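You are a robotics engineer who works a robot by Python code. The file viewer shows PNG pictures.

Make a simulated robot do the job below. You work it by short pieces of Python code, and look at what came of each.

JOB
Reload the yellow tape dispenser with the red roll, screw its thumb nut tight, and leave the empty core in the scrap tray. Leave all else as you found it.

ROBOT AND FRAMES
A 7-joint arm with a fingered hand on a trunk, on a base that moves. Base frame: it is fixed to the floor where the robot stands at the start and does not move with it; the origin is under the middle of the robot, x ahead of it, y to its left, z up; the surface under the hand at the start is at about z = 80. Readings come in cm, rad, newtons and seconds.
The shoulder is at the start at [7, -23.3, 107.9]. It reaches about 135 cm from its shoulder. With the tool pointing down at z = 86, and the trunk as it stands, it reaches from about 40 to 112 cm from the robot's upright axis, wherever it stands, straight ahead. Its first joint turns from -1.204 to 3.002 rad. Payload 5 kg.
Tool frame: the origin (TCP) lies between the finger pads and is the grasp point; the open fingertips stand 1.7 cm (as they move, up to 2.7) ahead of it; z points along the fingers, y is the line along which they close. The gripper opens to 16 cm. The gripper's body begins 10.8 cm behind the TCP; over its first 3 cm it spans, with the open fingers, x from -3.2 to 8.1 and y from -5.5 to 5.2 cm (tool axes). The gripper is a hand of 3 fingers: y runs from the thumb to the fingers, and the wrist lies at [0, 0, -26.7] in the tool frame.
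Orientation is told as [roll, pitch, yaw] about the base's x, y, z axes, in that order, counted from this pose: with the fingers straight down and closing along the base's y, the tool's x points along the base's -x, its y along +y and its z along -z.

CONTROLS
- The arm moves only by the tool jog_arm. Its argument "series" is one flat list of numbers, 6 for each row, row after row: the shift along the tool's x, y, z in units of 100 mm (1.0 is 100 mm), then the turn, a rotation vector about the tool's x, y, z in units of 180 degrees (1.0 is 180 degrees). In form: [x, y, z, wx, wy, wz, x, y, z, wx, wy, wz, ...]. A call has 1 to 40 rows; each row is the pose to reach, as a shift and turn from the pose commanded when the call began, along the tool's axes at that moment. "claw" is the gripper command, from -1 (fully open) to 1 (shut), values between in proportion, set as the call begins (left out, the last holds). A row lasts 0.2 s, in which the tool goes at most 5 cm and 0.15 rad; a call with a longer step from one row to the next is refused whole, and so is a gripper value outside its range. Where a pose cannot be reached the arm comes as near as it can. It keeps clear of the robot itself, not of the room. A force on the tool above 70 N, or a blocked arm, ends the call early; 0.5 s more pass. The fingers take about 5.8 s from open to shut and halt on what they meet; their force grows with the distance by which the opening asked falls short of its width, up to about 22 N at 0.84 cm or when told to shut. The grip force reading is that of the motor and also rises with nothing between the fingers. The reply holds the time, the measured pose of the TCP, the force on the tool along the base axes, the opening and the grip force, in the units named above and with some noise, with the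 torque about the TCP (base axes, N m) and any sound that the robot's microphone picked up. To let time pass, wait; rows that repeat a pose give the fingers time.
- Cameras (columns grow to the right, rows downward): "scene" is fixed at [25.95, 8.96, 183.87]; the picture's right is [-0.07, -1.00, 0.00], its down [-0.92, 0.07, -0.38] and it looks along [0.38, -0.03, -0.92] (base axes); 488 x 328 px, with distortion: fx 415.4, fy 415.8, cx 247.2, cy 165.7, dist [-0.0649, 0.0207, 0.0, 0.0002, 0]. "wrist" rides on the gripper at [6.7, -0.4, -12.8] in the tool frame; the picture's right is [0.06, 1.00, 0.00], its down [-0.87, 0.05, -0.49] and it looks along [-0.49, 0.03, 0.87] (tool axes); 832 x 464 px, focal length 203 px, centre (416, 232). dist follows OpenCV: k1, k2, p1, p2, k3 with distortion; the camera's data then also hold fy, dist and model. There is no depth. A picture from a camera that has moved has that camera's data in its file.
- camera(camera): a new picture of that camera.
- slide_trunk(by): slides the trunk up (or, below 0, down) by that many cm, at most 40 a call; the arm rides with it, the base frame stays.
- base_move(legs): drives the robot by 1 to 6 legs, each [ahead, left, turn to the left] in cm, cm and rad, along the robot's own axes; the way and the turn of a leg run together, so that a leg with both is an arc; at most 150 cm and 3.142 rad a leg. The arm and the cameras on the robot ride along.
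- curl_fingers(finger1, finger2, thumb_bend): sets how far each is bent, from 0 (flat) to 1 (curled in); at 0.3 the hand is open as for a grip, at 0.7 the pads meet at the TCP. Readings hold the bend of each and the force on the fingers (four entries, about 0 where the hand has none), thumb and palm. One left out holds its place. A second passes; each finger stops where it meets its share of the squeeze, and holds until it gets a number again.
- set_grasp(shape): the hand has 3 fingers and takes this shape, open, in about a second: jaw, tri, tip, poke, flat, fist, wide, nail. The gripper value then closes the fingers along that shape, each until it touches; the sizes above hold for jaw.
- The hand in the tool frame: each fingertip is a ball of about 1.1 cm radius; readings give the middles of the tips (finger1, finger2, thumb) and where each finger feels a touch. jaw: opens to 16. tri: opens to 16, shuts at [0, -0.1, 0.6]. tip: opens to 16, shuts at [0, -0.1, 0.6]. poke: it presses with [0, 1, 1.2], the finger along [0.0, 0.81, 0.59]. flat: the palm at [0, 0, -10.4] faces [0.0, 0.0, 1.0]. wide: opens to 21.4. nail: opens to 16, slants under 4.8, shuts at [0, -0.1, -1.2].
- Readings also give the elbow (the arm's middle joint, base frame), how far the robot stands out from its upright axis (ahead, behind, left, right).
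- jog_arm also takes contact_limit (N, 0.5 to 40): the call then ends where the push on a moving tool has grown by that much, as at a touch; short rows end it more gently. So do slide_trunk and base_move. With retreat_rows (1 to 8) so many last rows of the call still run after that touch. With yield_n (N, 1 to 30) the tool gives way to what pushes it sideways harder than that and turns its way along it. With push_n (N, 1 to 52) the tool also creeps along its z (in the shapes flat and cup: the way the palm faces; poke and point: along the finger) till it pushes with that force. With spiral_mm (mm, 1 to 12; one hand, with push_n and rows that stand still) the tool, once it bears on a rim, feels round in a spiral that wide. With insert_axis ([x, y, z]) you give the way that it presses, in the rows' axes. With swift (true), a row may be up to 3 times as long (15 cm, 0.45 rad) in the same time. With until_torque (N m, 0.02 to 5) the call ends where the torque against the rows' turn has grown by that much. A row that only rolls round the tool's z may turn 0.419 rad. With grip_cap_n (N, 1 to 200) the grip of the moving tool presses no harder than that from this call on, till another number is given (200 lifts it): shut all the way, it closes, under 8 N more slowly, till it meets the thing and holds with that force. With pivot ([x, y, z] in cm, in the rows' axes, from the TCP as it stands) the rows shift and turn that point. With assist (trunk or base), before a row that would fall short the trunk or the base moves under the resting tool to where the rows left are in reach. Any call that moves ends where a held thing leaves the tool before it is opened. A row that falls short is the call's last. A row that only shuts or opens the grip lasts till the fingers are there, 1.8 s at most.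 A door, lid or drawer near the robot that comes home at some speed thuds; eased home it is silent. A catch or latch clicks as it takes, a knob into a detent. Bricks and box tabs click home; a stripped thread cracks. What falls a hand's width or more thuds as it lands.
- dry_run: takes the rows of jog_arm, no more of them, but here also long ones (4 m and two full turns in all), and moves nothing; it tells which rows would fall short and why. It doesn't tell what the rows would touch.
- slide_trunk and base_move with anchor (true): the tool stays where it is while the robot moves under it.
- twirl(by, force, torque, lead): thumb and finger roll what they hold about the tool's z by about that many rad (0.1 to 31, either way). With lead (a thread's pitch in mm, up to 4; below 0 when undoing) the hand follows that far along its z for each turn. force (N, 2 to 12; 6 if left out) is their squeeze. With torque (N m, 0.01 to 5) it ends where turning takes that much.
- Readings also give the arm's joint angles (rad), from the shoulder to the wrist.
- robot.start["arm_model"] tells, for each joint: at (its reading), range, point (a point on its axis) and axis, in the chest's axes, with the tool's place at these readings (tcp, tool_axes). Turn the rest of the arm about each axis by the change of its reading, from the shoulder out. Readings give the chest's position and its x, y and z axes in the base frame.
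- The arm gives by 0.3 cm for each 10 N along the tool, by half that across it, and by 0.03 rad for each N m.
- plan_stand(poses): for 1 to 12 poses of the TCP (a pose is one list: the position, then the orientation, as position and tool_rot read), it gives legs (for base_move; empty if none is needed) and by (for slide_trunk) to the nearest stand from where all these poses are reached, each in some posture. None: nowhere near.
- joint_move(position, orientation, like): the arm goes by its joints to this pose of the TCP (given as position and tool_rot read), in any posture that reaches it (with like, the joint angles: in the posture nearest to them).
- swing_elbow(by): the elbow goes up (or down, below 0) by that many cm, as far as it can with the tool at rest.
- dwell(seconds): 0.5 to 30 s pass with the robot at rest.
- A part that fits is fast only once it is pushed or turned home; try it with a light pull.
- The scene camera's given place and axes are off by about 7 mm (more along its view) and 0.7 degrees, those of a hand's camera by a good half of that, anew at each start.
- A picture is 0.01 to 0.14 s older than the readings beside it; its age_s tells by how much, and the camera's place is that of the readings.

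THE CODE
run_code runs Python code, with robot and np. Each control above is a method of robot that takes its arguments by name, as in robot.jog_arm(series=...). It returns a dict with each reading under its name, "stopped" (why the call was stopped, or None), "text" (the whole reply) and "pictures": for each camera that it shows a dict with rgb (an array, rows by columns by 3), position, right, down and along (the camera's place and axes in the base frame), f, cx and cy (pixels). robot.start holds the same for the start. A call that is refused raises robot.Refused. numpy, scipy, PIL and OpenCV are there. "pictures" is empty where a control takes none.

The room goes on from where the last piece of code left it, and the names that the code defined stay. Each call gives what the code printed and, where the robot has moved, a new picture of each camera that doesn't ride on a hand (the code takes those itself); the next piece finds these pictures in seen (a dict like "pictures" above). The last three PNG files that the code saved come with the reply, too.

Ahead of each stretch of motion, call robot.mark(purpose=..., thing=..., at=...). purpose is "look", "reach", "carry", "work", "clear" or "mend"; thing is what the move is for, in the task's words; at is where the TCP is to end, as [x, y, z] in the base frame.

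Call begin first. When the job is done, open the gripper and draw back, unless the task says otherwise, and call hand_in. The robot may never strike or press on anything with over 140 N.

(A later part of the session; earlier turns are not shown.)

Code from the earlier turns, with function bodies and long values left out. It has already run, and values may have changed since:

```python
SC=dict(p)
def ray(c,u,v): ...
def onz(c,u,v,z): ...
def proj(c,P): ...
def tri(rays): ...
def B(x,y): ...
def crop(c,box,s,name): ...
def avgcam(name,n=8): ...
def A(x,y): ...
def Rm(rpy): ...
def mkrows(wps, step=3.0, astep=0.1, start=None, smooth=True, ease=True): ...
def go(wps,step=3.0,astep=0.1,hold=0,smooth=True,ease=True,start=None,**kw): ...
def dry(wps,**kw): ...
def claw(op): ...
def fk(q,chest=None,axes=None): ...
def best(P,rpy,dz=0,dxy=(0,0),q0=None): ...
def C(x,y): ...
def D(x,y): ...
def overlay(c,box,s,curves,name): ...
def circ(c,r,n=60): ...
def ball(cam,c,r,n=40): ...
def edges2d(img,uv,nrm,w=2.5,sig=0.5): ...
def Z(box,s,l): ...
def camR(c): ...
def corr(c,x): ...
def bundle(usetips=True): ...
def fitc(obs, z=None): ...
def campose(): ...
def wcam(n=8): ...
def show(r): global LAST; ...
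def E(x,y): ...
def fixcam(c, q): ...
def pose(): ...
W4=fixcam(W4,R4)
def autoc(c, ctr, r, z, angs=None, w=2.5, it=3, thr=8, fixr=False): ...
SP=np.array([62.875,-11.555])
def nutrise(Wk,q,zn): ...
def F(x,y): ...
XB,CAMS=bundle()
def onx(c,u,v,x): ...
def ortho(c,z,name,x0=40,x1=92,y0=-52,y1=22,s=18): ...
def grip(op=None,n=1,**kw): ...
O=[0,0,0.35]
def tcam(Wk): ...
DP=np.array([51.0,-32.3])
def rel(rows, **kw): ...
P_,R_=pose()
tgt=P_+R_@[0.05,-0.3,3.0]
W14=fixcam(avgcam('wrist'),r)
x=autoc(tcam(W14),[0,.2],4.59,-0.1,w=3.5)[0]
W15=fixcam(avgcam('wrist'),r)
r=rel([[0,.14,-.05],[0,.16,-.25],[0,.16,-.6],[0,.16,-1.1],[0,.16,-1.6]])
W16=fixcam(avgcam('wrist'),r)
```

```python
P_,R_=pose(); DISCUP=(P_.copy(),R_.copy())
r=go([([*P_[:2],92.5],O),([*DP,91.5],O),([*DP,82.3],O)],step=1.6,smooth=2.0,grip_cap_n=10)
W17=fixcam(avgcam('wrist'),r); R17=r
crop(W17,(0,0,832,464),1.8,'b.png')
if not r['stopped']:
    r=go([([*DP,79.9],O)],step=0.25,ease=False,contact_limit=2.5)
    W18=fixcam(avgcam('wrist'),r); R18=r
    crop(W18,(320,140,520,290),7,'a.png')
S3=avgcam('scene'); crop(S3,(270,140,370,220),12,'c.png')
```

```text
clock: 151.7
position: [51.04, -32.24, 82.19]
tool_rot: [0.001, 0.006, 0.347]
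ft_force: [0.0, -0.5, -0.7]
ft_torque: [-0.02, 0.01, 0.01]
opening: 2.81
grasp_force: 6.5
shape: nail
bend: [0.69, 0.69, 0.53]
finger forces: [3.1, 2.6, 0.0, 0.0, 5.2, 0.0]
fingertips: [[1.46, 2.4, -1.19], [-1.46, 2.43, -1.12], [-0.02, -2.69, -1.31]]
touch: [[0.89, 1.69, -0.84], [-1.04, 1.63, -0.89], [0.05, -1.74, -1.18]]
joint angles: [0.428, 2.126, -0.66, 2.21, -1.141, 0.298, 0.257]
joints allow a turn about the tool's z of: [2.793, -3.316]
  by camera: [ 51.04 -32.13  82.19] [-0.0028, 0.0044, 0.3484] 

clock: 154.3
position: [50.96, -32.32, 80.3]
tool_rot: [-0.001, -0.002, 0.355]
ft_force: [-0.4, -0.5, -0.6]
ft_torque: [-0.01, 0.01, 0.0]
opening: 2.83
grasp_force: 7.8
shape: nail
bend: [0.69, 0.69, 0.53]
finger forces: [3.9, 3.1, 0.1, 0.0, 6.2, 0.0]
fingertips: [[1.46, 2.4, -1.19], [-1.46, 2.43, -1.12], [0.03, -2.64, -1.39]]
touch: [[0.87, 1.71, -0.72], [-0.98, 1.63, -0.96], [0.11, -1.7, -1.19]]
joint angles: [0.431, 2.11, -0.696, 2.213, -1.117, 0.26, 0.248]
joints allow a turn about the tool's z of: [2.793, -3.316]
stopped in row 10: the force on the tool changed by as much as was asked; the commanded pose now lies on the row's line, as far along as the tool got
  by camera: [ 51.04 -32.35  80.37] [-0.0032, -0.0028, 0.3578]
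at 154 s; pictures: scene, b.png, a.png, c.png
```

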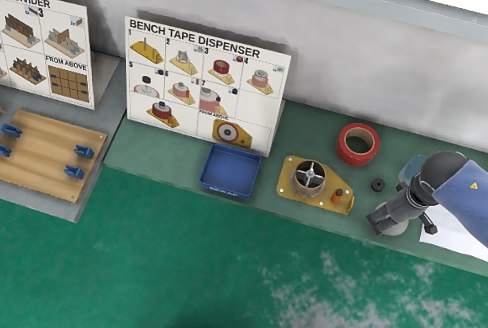

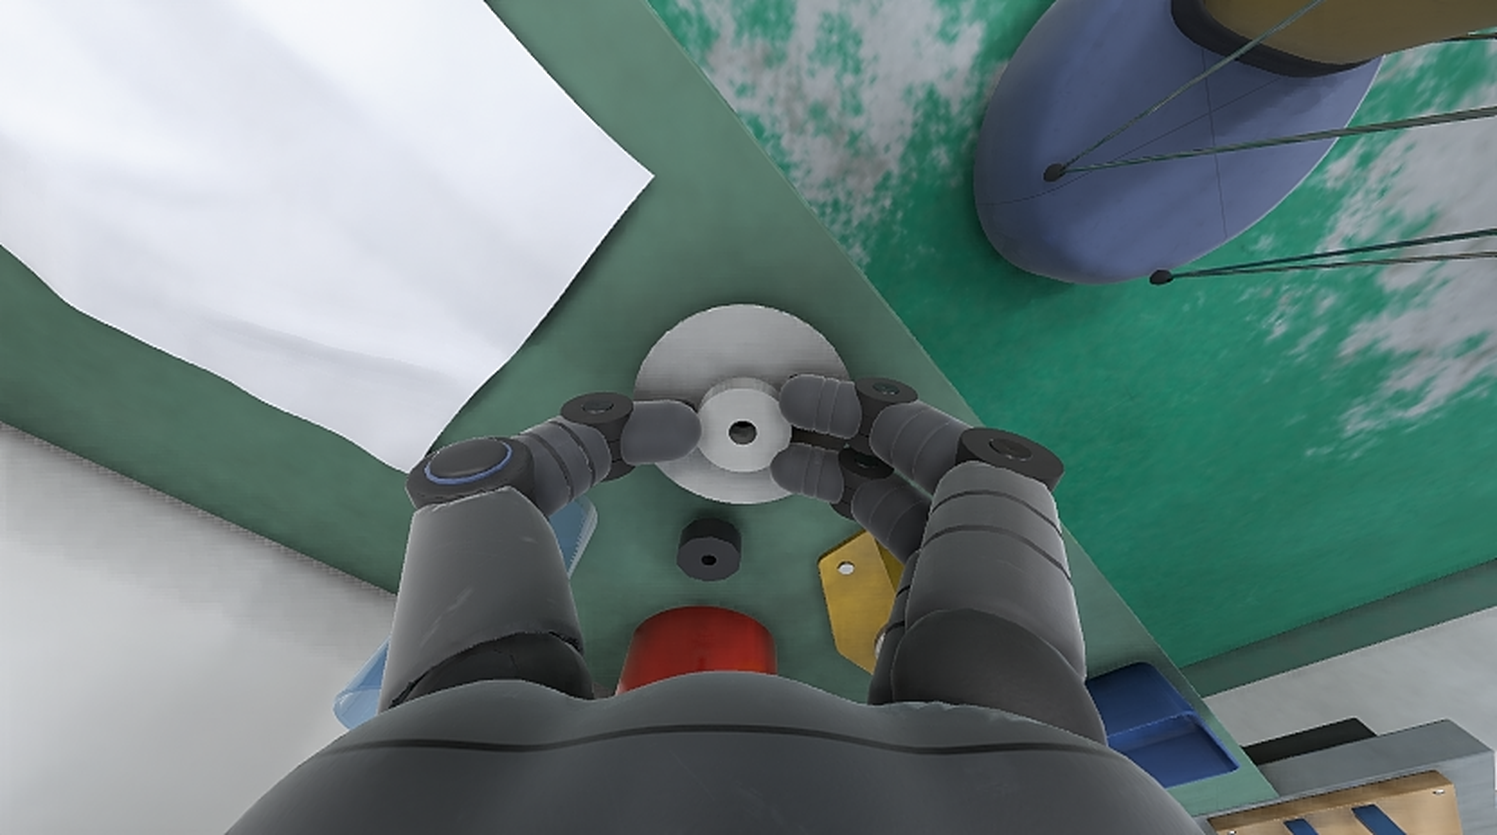

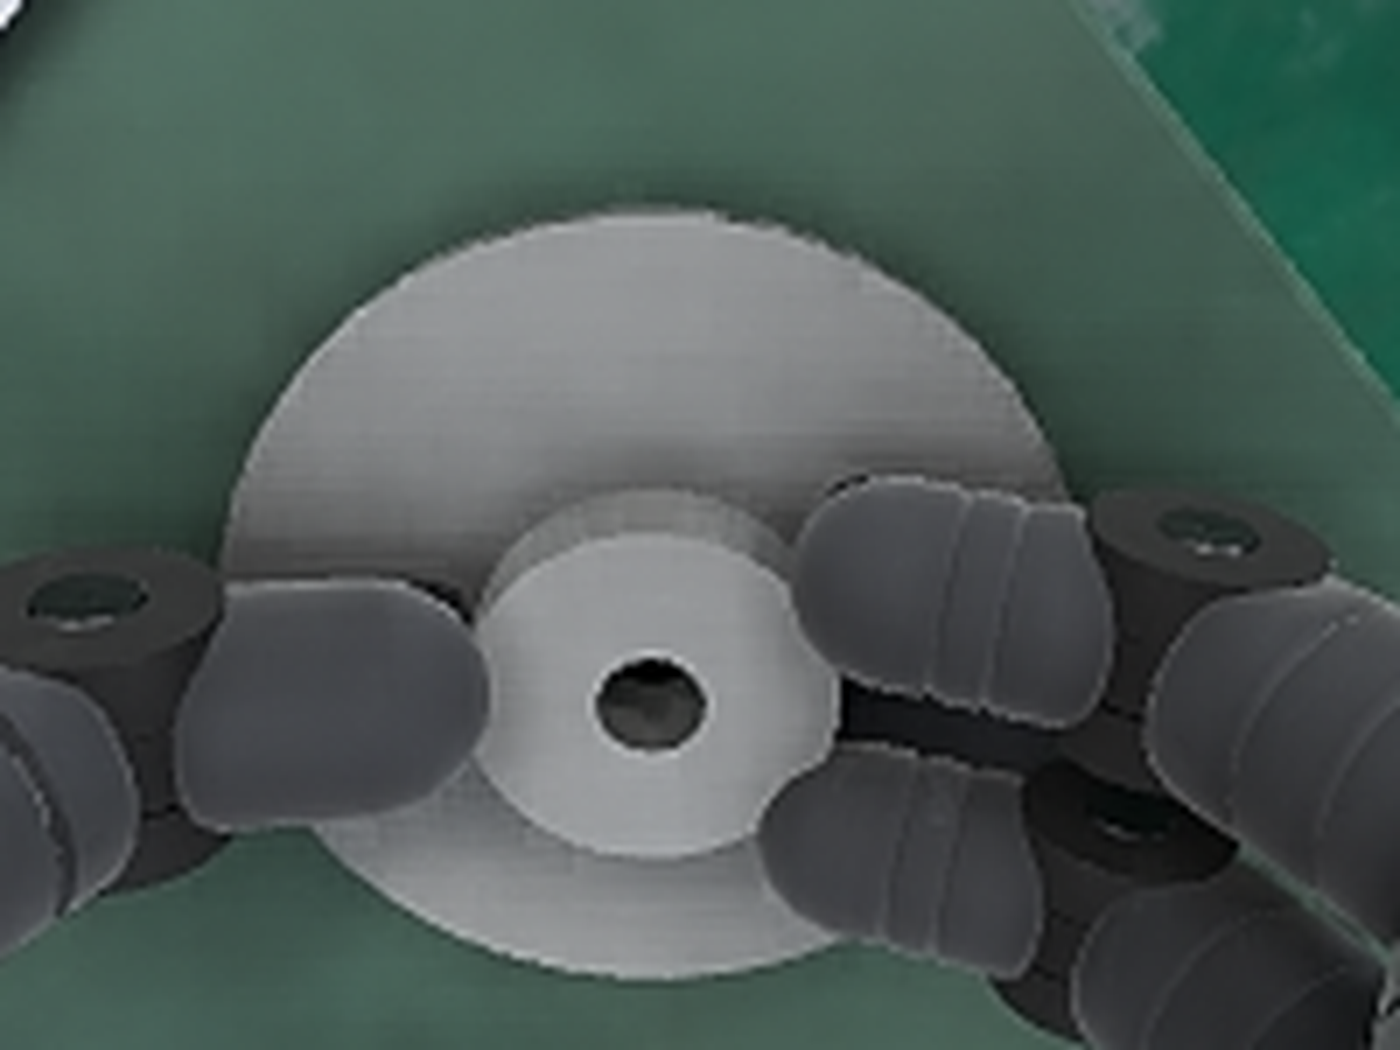

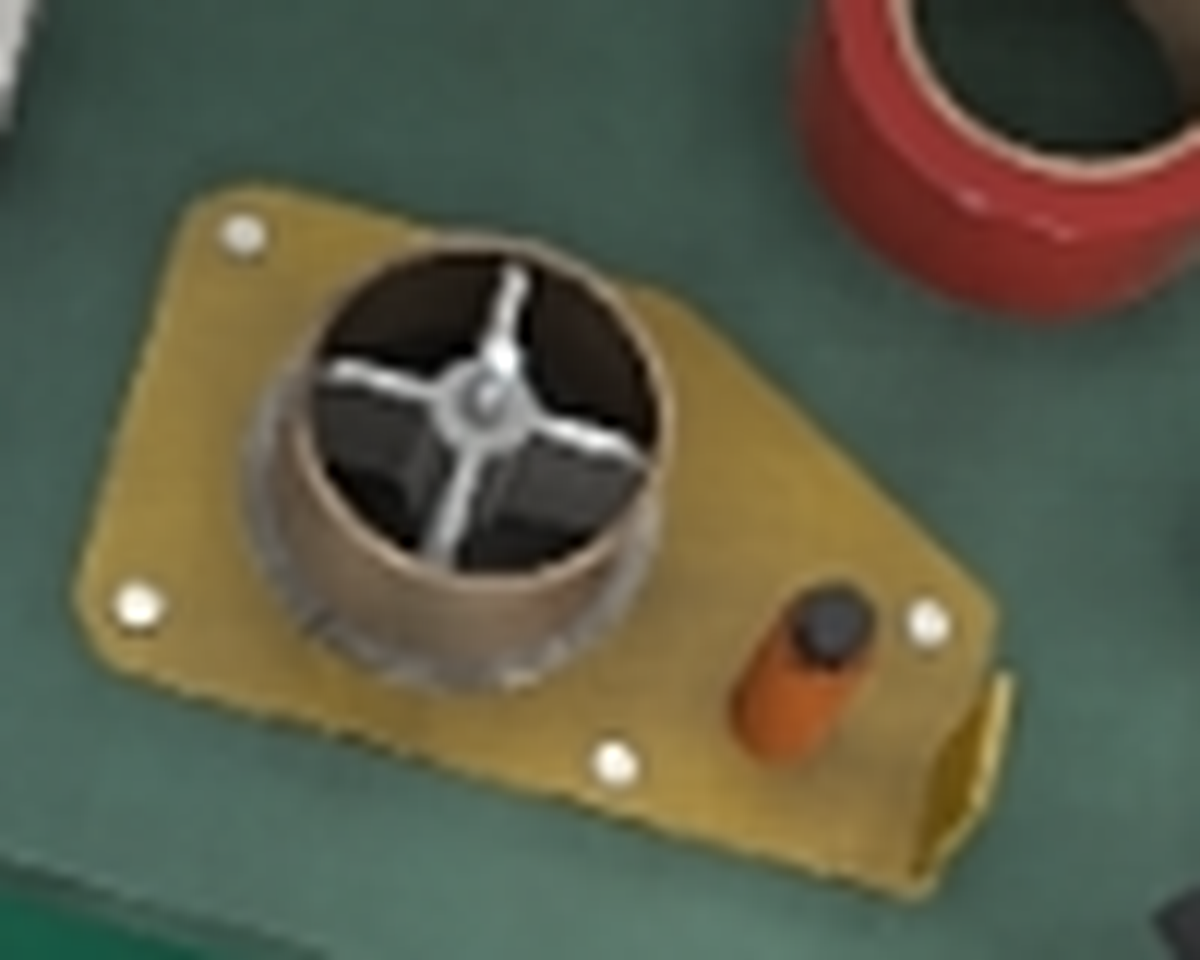

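```python
DISCPOSE=pose()
robot.mark(purpose='clear',thing='retaining disc of the tape dispenser',at=[*DP,82.8])
r=rel([[0,0,0],[0,0,-.8],[0,0,-2.5]],claw=claw(4.6))
W19=fixcam(avgcam('wrist',3),r); R19=r
robot.mark(purpose='reach',thing='empty core',at=[*SP,85.4])
r=go([([*DP,92.5],O),([*SP,93.5],O),([*SP,89.0],O)],step=2.5,smooth=2.5,claw=claw(10.3))
W20=fixcam(avgcam('wrist'),r); R20=r
crop(W20,(0,0,832,464),1.8,'a.png'); crop(W20,(320,120,520,270),8,'b.png'); crop(W4,(40,0,330,200),5,'c.png')
```

```text
clock: 156.2
position: [50.94, -32.45, 82.72]
tool_rot: [-0.003, -0.003, 0.355]
ft_force: [-0.6, -0.8, -0.4]
ft_torque: [0.02, 0.0, 0.0]
opening: 4.78
grasp_force: 0.1
shape: nail
bend: [0.62, 0.63, 0.47]
finger forces: [0.1, 0.1, 0.1, 0.0, 0.0, 0.0]
fingertips: [[1.58, 3.39, -1.23], [-1.49, 3.33, -1.21], [-0.03, -3.4, -1.32]]
joint angles: [0.438, 2.135, -0.663, 2.21, -1.138, 0.302, 0.244]
joints allow a turn about the tool's z of: [2.793, -3.316]
  by camera: [ 51.02 -32.25  82.67] [-0.0047, -0.0025, 0.3566] 

clock: 159.8
position: [62.93, -11.61, 89.15]
tool_rot: [0.006, 0.003, 0.347]
ft_force: [-0.4, 0.5, -0.2]
ft_torque: [-0.03, 0.03, 0.01]
opening: 10.19
grasp_force: 0.1
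shape: nail
bend: [0.44, 0.44, 0.45]
finger forces: [0.1, 0.1, 0.0, 0.0, 0.0, 0.0]
fingertips: [[1.52, 6.16, 0.69], [-1.55, 6.22, 0.71], [0.0, -6.31, 0.55]]
joint angles: [-0.187, 2.211, 0.136, 2.206, -1.1, 0.443, 0.698]
joints allow a turn about the tool's z of: [2.269, -3.665]
  by camera: [ 63.   -11.52  89.24] [0.0067, 0.0014, 0.3469]
at 160 s; pictures: scene, a.png, b.png, c.png
```

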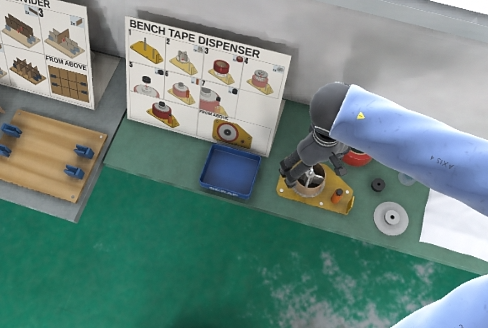

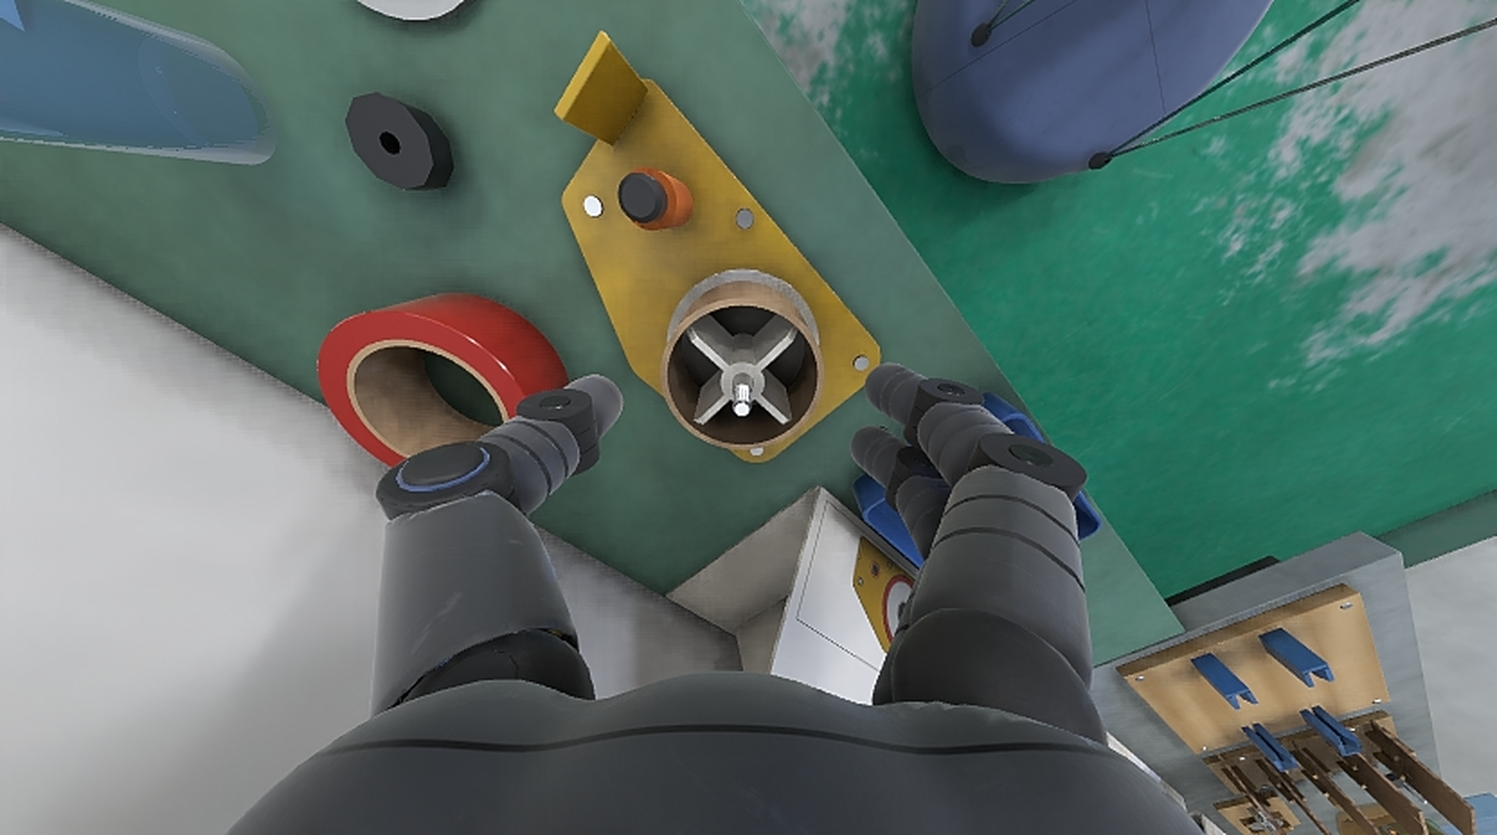

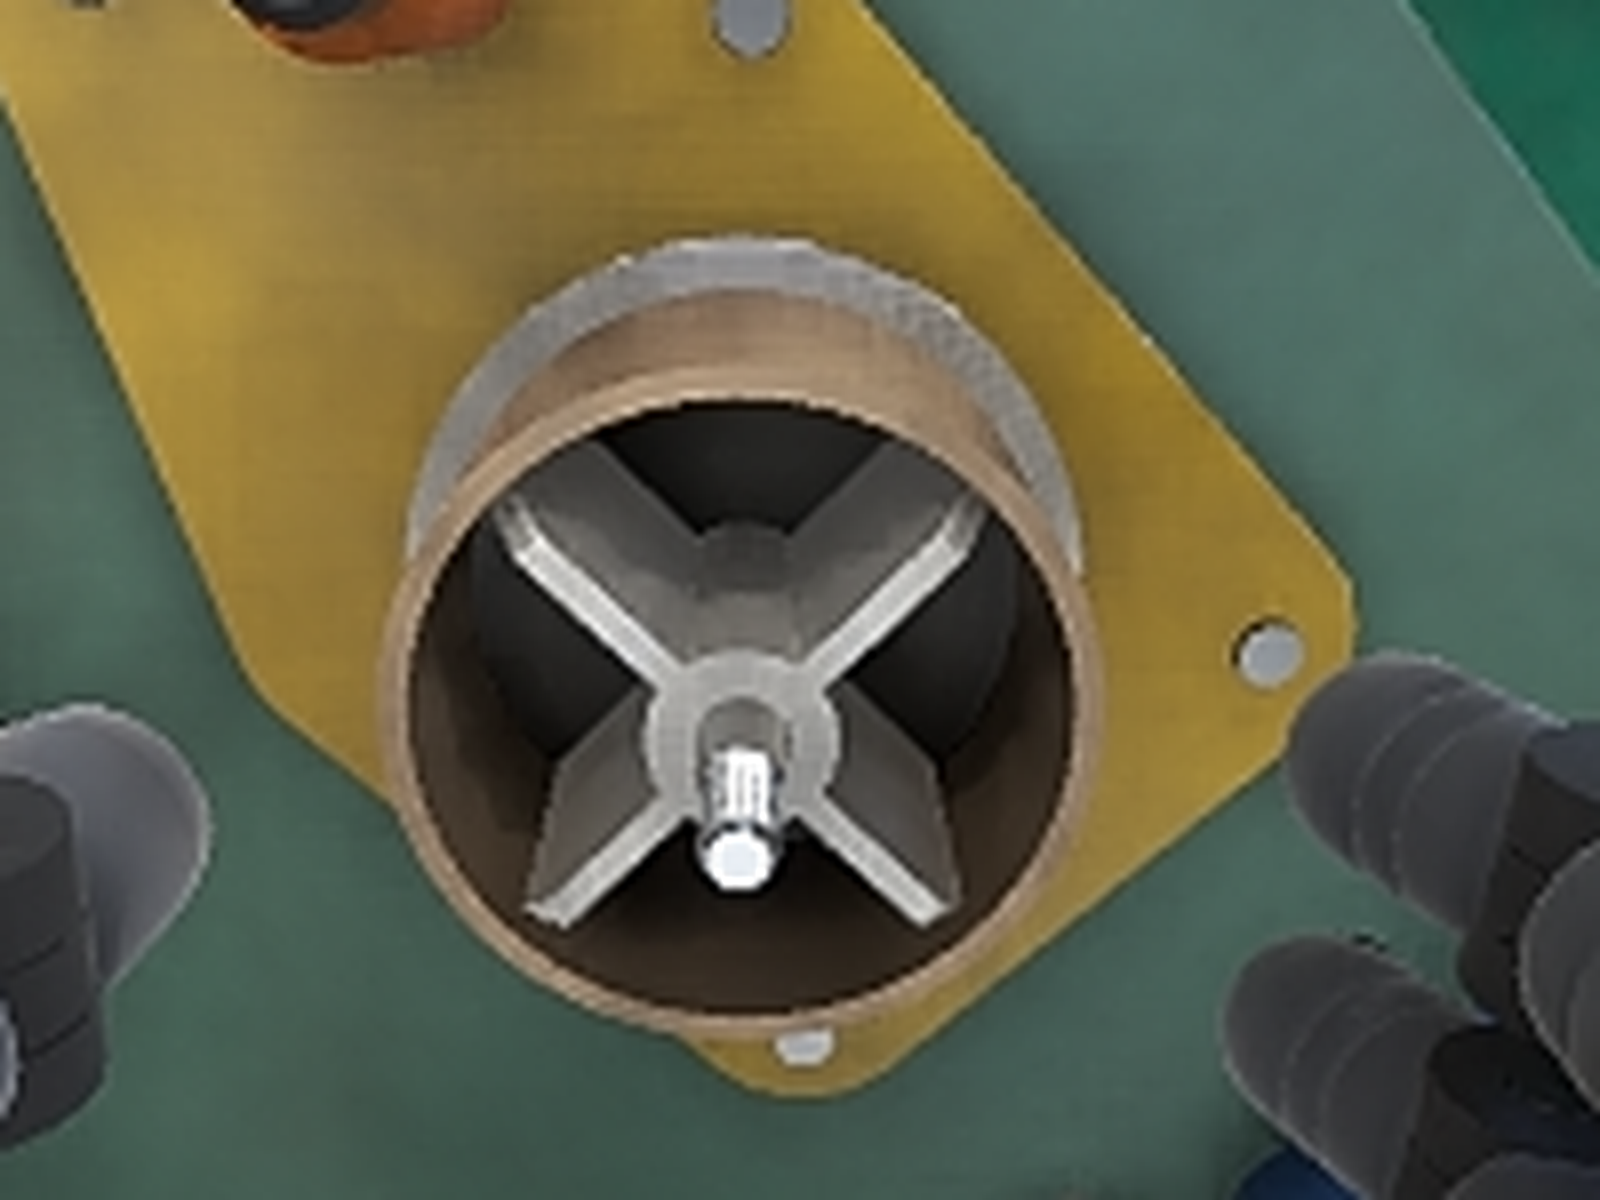

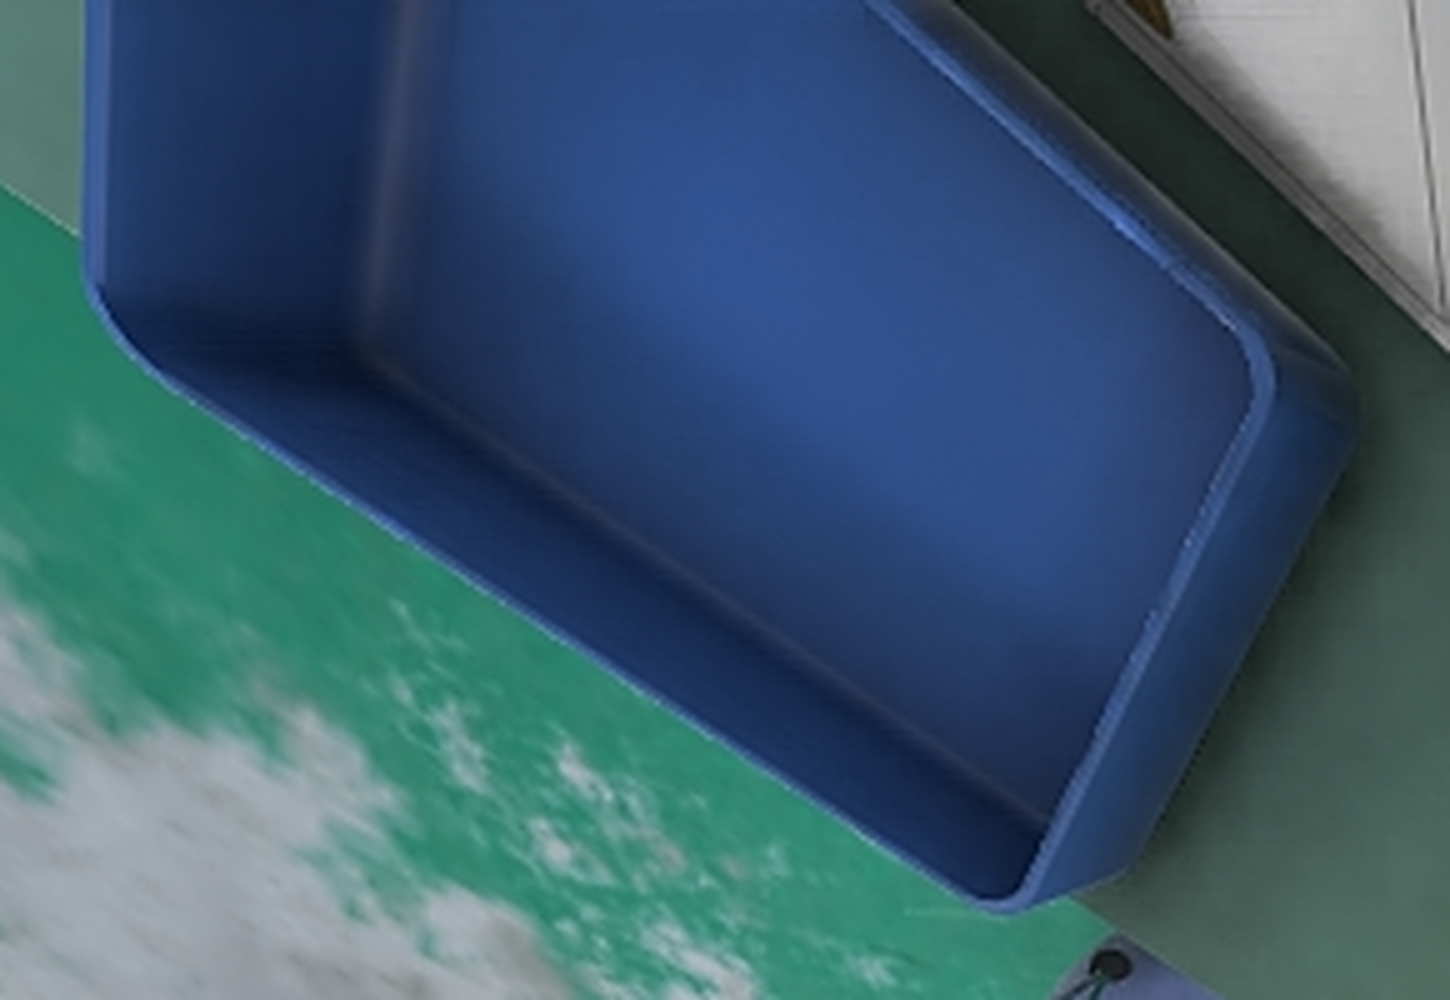

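```python
c=corr(W20,XB[:6]); print('core inner',autoc(c,SP,3.8,85.85,w=3)[::2], 'spindle top',autoc(c,SP,.3,88.9,w=2)[::2])
print('tool',autoc(tcam(W20),[0,0],3.8,3.35,w=3)[::2])
G=lambda x,y:(40+x/5-.5,y/5-.5)
T={}
for n,(b,a,g) in dict(t2=((420,316),(673,612),(1262,355)),t3=((353,541),(1003,370),(1005,906)),t4=((63,460),(1232,507),(112,322))).items():
    T[n]=tri([ray(CAMS['SC'],*B(*b)),ray(CAMS['W0'],*A(*a)),ray(CAMS['W4'],*G(*g))]); print(n,T[n])
print(tri([ray(CAMS['SC'],*B(144,237)),ray(CAMS['W0'],*A(893,720))]))
zr=np.mean([T[k][0][2] for k in T]); print(zr)
ortho(CAMS['W4'],zr,'a.png',50,82,-8,24,30); ortho(CAMS['SC'],zr,'b.png',50,82,-8,24,30)
print('nut',onz(c,*F(390,143),82.1))
crop(SC,(196,178,256,204),22,'c.png')
```

```text
core inner (array([ 62.87, -11.57,   3.75]), 120) spindle top (array([ 62.84, -11.59,   0.31]), 117)
tool (array([ 0.09, -0.01,  3.75]), 120)
t2 (array([69.58,  0.67, 83.74]), [np.float64(0.19442562404117944), np.float64(0.1294233059800415), np.float64(0.08864140015682997)])
t3 (array([59.16,  4.59, 83.84]), [np.float64(0.09328660641950176), np.float64(0.10091725778306702), np.float64(0.12445590006916023)])
t4 (array([63.89, 16.81, 83.76]), [np.float64(0.11974594758831535), np.float64(0.0701348950011891), np.float64(0.13374822361691688)])
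(array([74.32, 12.7 , 83.73]), [np.float64(0.12448497219664172), np.float64(0.12448497219666486)])
83.78214255972507
nut [ 59.96 -30.26  82.1 ]
at 160 s; pictures: a.png, b.png, c.png
```

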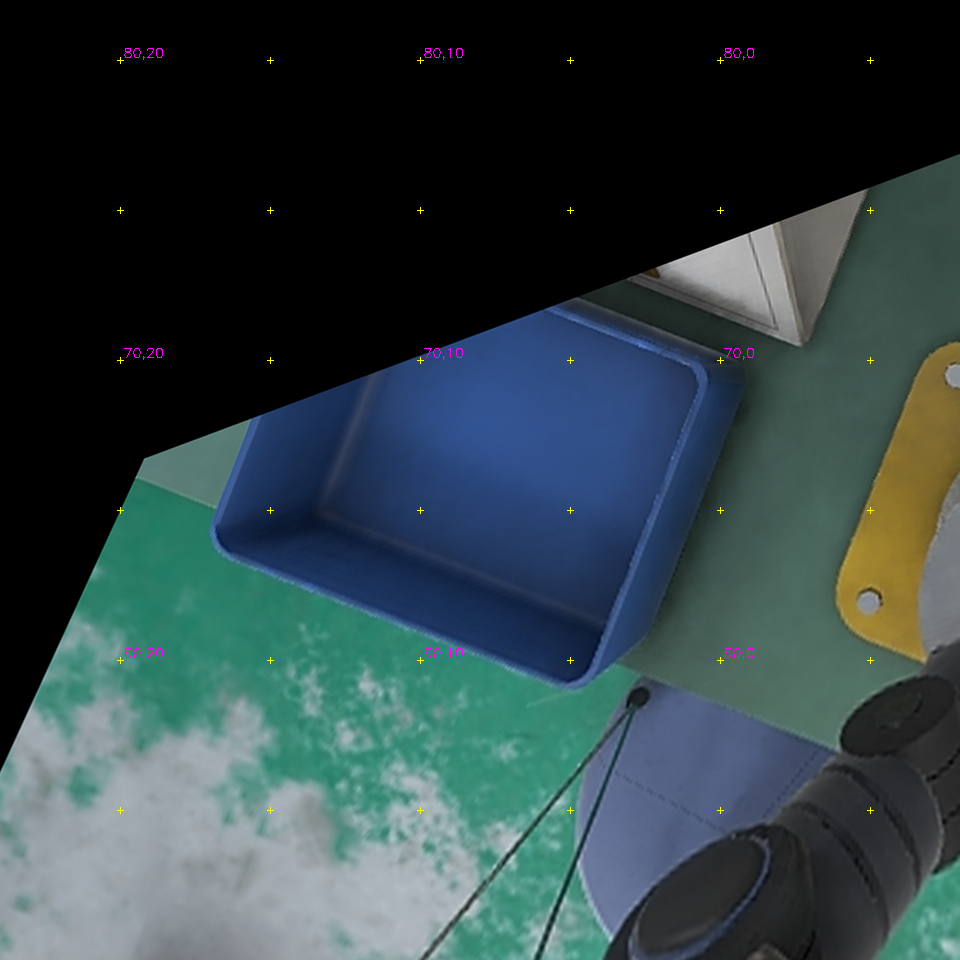

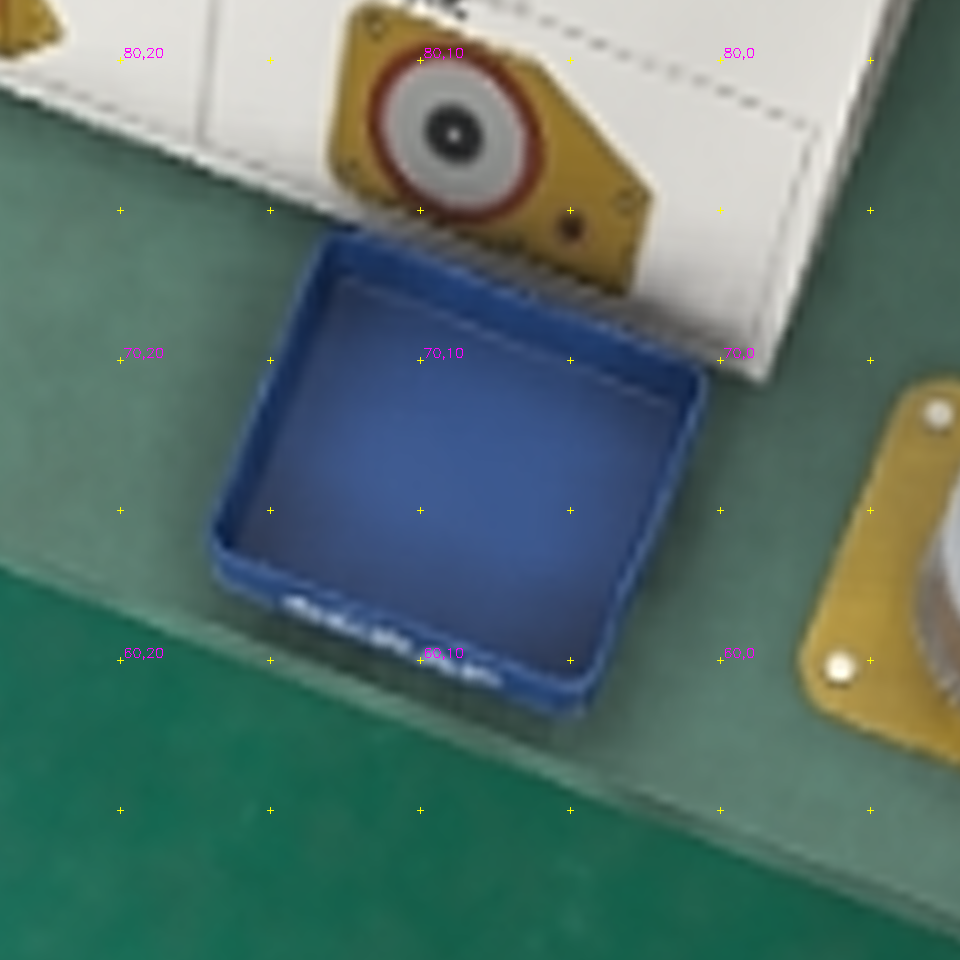

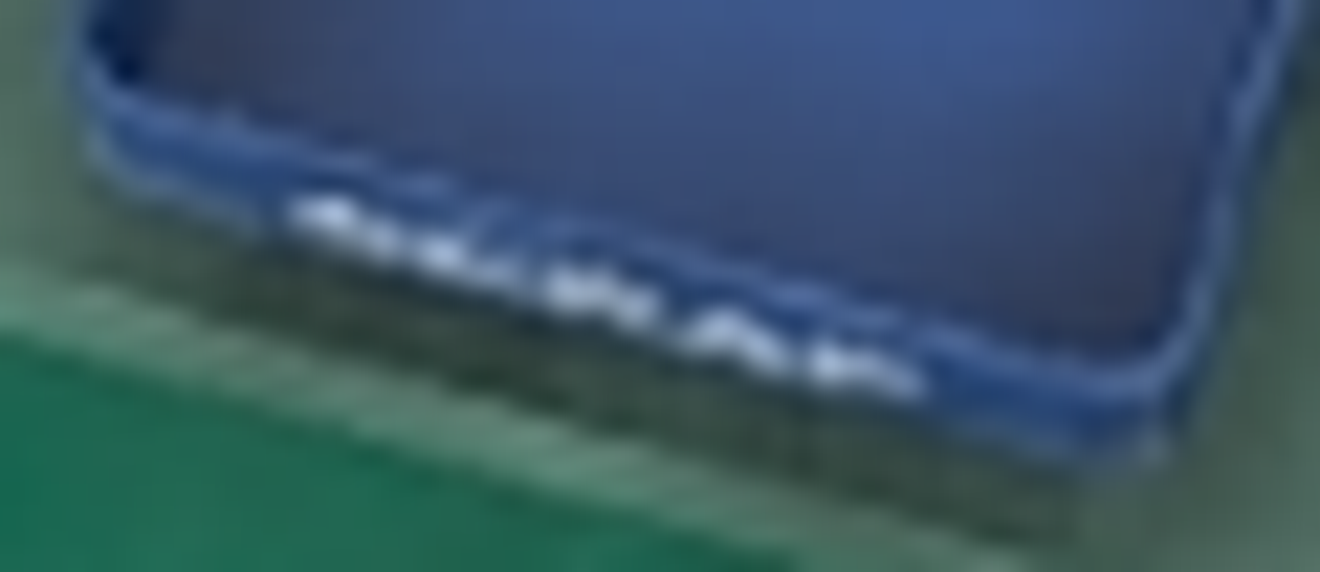

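```python
TP=np.array([66.75,8.7])
r=go([([62.87,-11.57,85.3],O)],step=1.0,claw=claw(9.4),contact_limit=4)
r=grip(None,grip_cap_n=8)
W21=fixcam(avgcam('wrist'),r); R21=r
crop(W21,(290,110,550,300),6,'a.png')
print('tool',autoc(tcam(W21),[0,0],3.75,-.55,w=3)[::2])
```

```text
clock: 161.8
position: [62.84, -11.69, 85.19]
tool_rot: [-0.002, -0.003, 0.35]
ft_force: [-0.4, -0.3, 0.0]
ft_torque: [0.02, 0.01, 0.01]
opening: 9.44
grasp_force: 0.0
shape: nail
bend: [0.46, 0.47, 0.47]
finger forces: [0.0, 0.0, 0.0, 0.0, 0.0, 0.0]
fingertips: [[1.56, 5.74, 0.55], [-1.5, 5.76, 0.58], [0.05, -5.86, 0.56]]
joint angles: [-0.243, 2.187, 0.126, 2.227, -1.068, 0.361, 0.714]
joints allow a turn about the tool's z of: [2.269, -3.665]
  by camera: [ 62.85 -11.6   85.25] [-0.0024, -0.0014, 0.3481] 

clock: 163.4
position: [62.84, -11.7, 85.2]
tool_rot: [-0.004, -0.001, 0.348]
ft_force: [-0.2, -0.9, -0.4]
mean force: [-0.17, 0.09, 0.01]
ft_torque: [-0.02, 0.04, 0.01]
opening: 7.38
grasp_force: 8.4
shape: nail
bend: [0.53, 0.52, 0.51]
finger forces: [3.5, 4.0, 0.0, 0.0, 7.9, 0.0]
fingertips: [[1.55, 4.58, 0.55], [-1.5, 4.59, 0.48], [0.01, -5.02, 0.48]]
touch: [[1.18, 3.82, 0.6], [-1.34, 3.79, 0.56], [0.11, -4.05, 0.46]]
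joint angles: [-0.243, 2.189, 0.126, 2.227, -1.068, 0.361, 0.714]
joints allow a turn about the tool's z of: [2.269, -3.665]
  by camera: [ 62.85 -11.61  85.26] [-0.004, -0.0008, 0.3481] 

tool (array([-0.24, -0.05,  3.86]), 77)
at 163 s; pictures: scene, a.png
```

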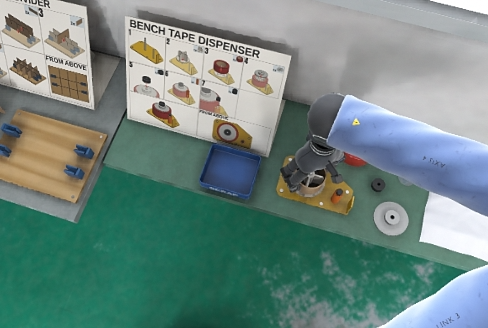

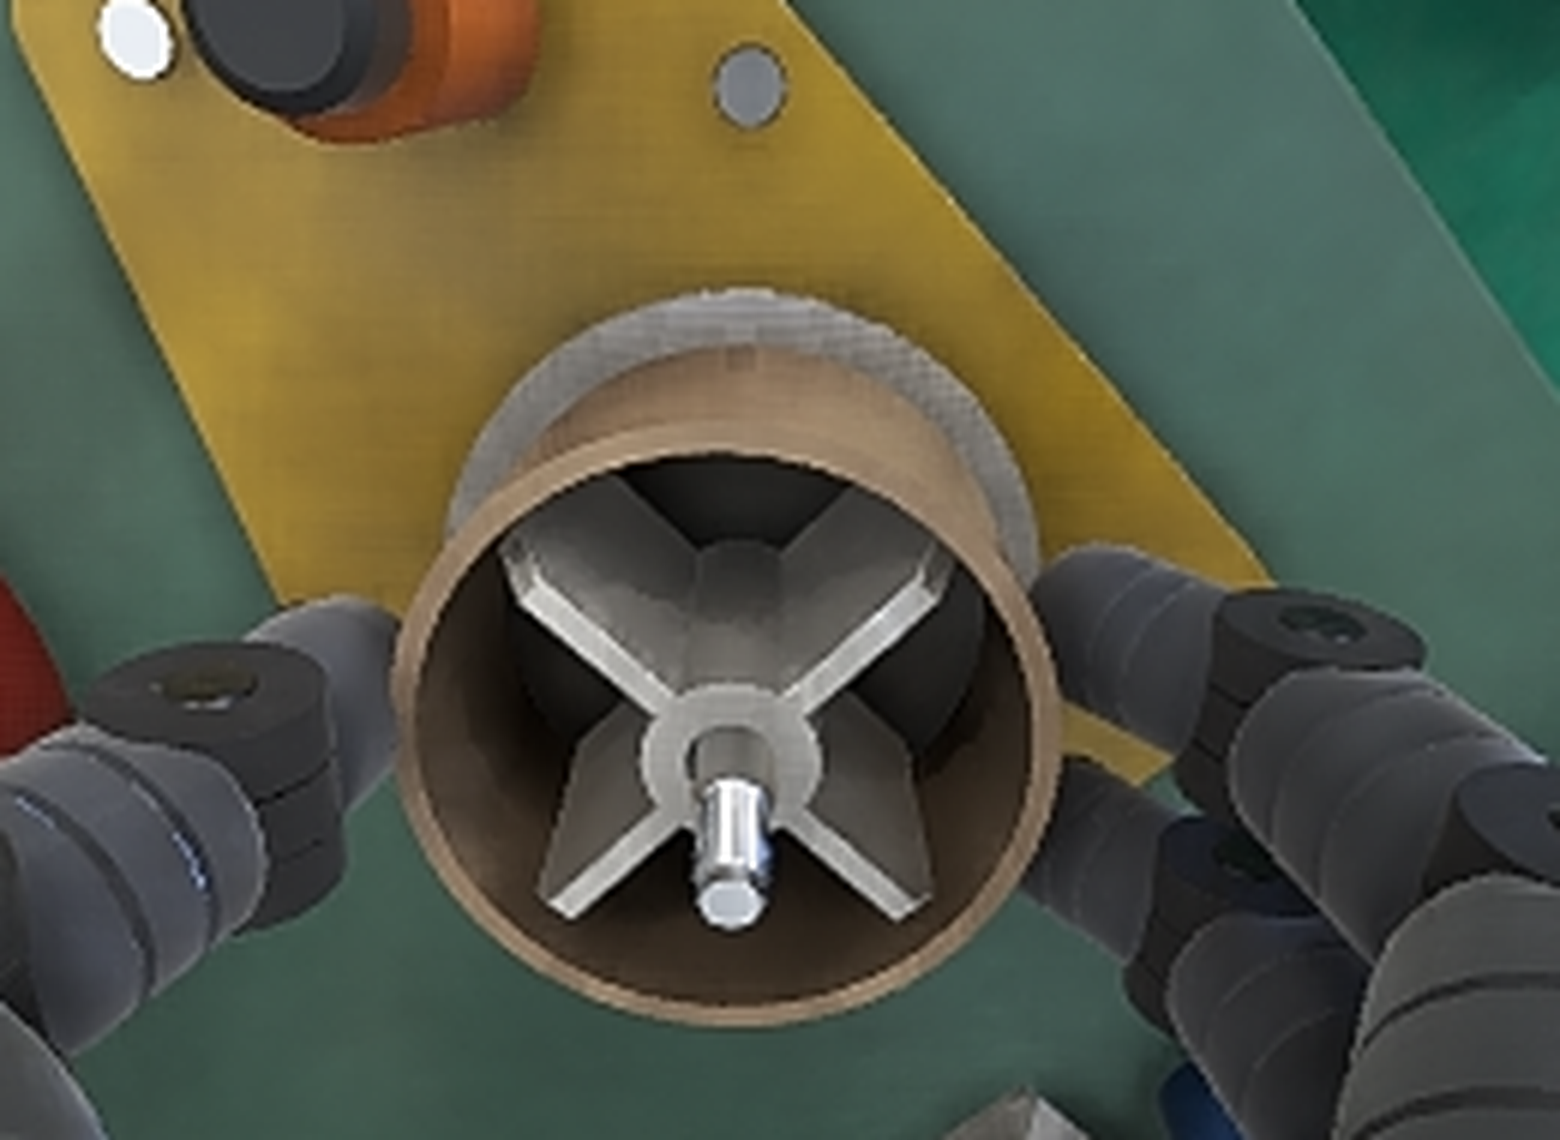

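```python
robot.mark(purpose='carry',thing='empty core',at=[*TP,84.7])
r=rel([[0,0,-z] for z in (.3,.8,1.5,2.4,3.4,4.4,5.2)])
W22=fixcam(avgcam('wrist'),r); R22=r
crop(W22,(290,110,550,300),6,'a.png')
```

```text
clock: 165.3
position: [62.71, -11.68, 90.39]
tool_rot: [-0.003, -0.002, 0.351]
ft_force: [0.3, 0.6, 0.2]
ft_torque: [0.0, 0.04, -0.01]
opening: 7.37
grasp_force: 7.7
shape: nail
bend: [0.53, 0.52, 0.51]
finger forces: [3.1, 4.3, 0.0, 0.0, 7.6, 0.0]
fingertips: [[1.47, 4.45, 0.57], [-1.5, 4.59, 0.48], [-0.04, -5.05, 0.45]]
touch: [[1.17, 3.68, 0.46], [-1.25, 3.75, 0.52], [0.05, -4.05, 0.4]]
joint angles: [-0.164, 2.218, 0.138, 2.211, -1.112, 0.454, 0.696]
joints allow a turn about the tool's z of: [2.269, -3.665]
  by camera: [ 62.85 -11.69  90.6 ] [-0.0035, -0.0014, 0.3479]
at 165 s; pictures: scene, a.png
```

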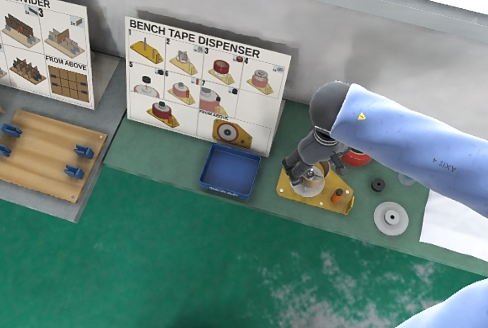

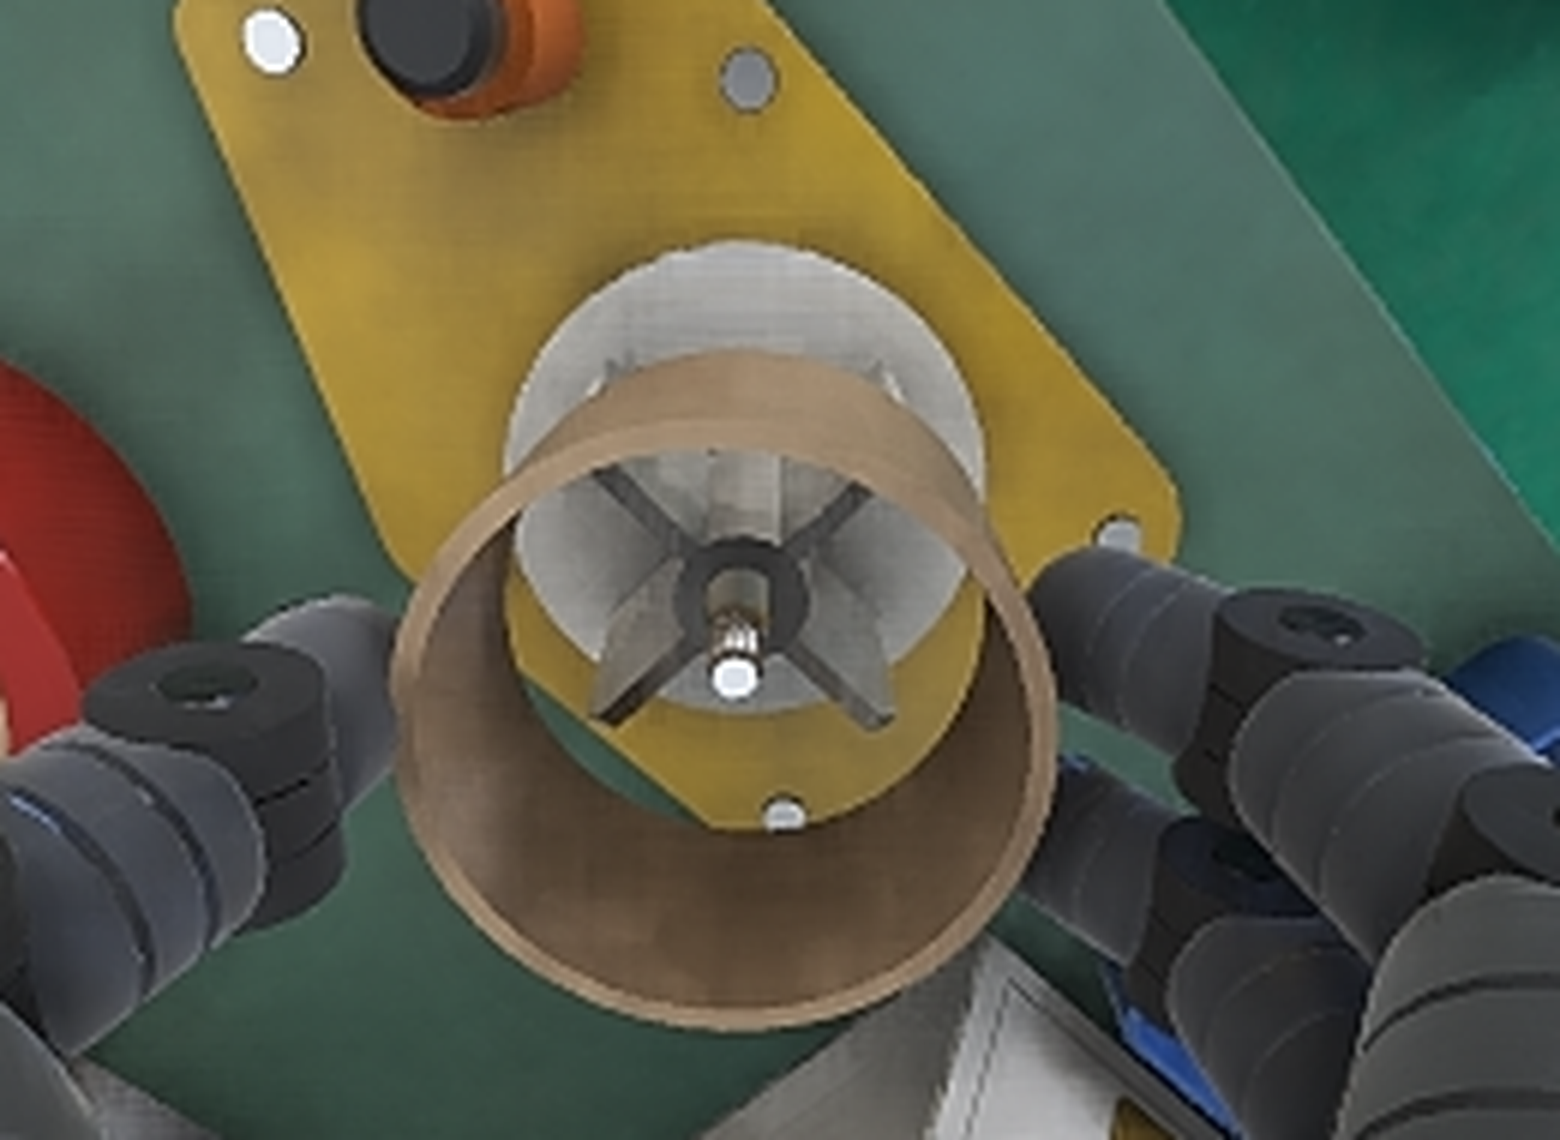

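```python
wp=[([*SP,96.0],O),([*TP,95.0],O),([*TP,86.3],O)]
dry(wp,step=2.5,smooth=2.5)
r=go(wp,step=2.5,smooth=2.5)
W23=fixcam(avgcam('wrist'),r); R23=r
crop(W23,(230,80,610,330),4,'a.png')
S4=avgcam('scene'); crop(S4,(190,120,400,230),7,'c.png')
```

```text
every row is in reach
fingertips at the last pose, as now bent (base frame): [[63.8, 12.4, 85.8], [66.6, 13.5, 85.8], [68.5, 3.9, 85.8]]
clock: 168.6
position: [66.73, 8.57, 86.34]
tool_rot: [0.001, 0.0, 0.348]
ft_force: [0.0, -0.2, -0.3]
ft_torque: [0.03, 0.03, 0.0]
opening: 7.37
grasp_force: 7.7
shape: nail
bend: [0.53, 0.52, 0.51]
finger forces: [3.2, 4.3, 0.0, 0.0, 7.7, 0.0]
fingertips: [[1.47, 4.45, 0.57], [-1.5, 4.59, 0.48], [-0.04, -5.05, 0.45]]
touch: [[1.24, 3.7, 0.46], [-1.4, 3.78, 0.51], [0.05, -4.05, 0.37]]
joint angles: [-0.634, 2.381, 0.634, 2.197, -1.049, 0.391, 1.077]
joints allow a turn about the tool's z of: [1.92, -4.014]
  by camera: [66.89  8.48 86.29] [0.0001, 0.0002, 0.3481]
at 169 s; pictures: scene, a.png, c.png
```

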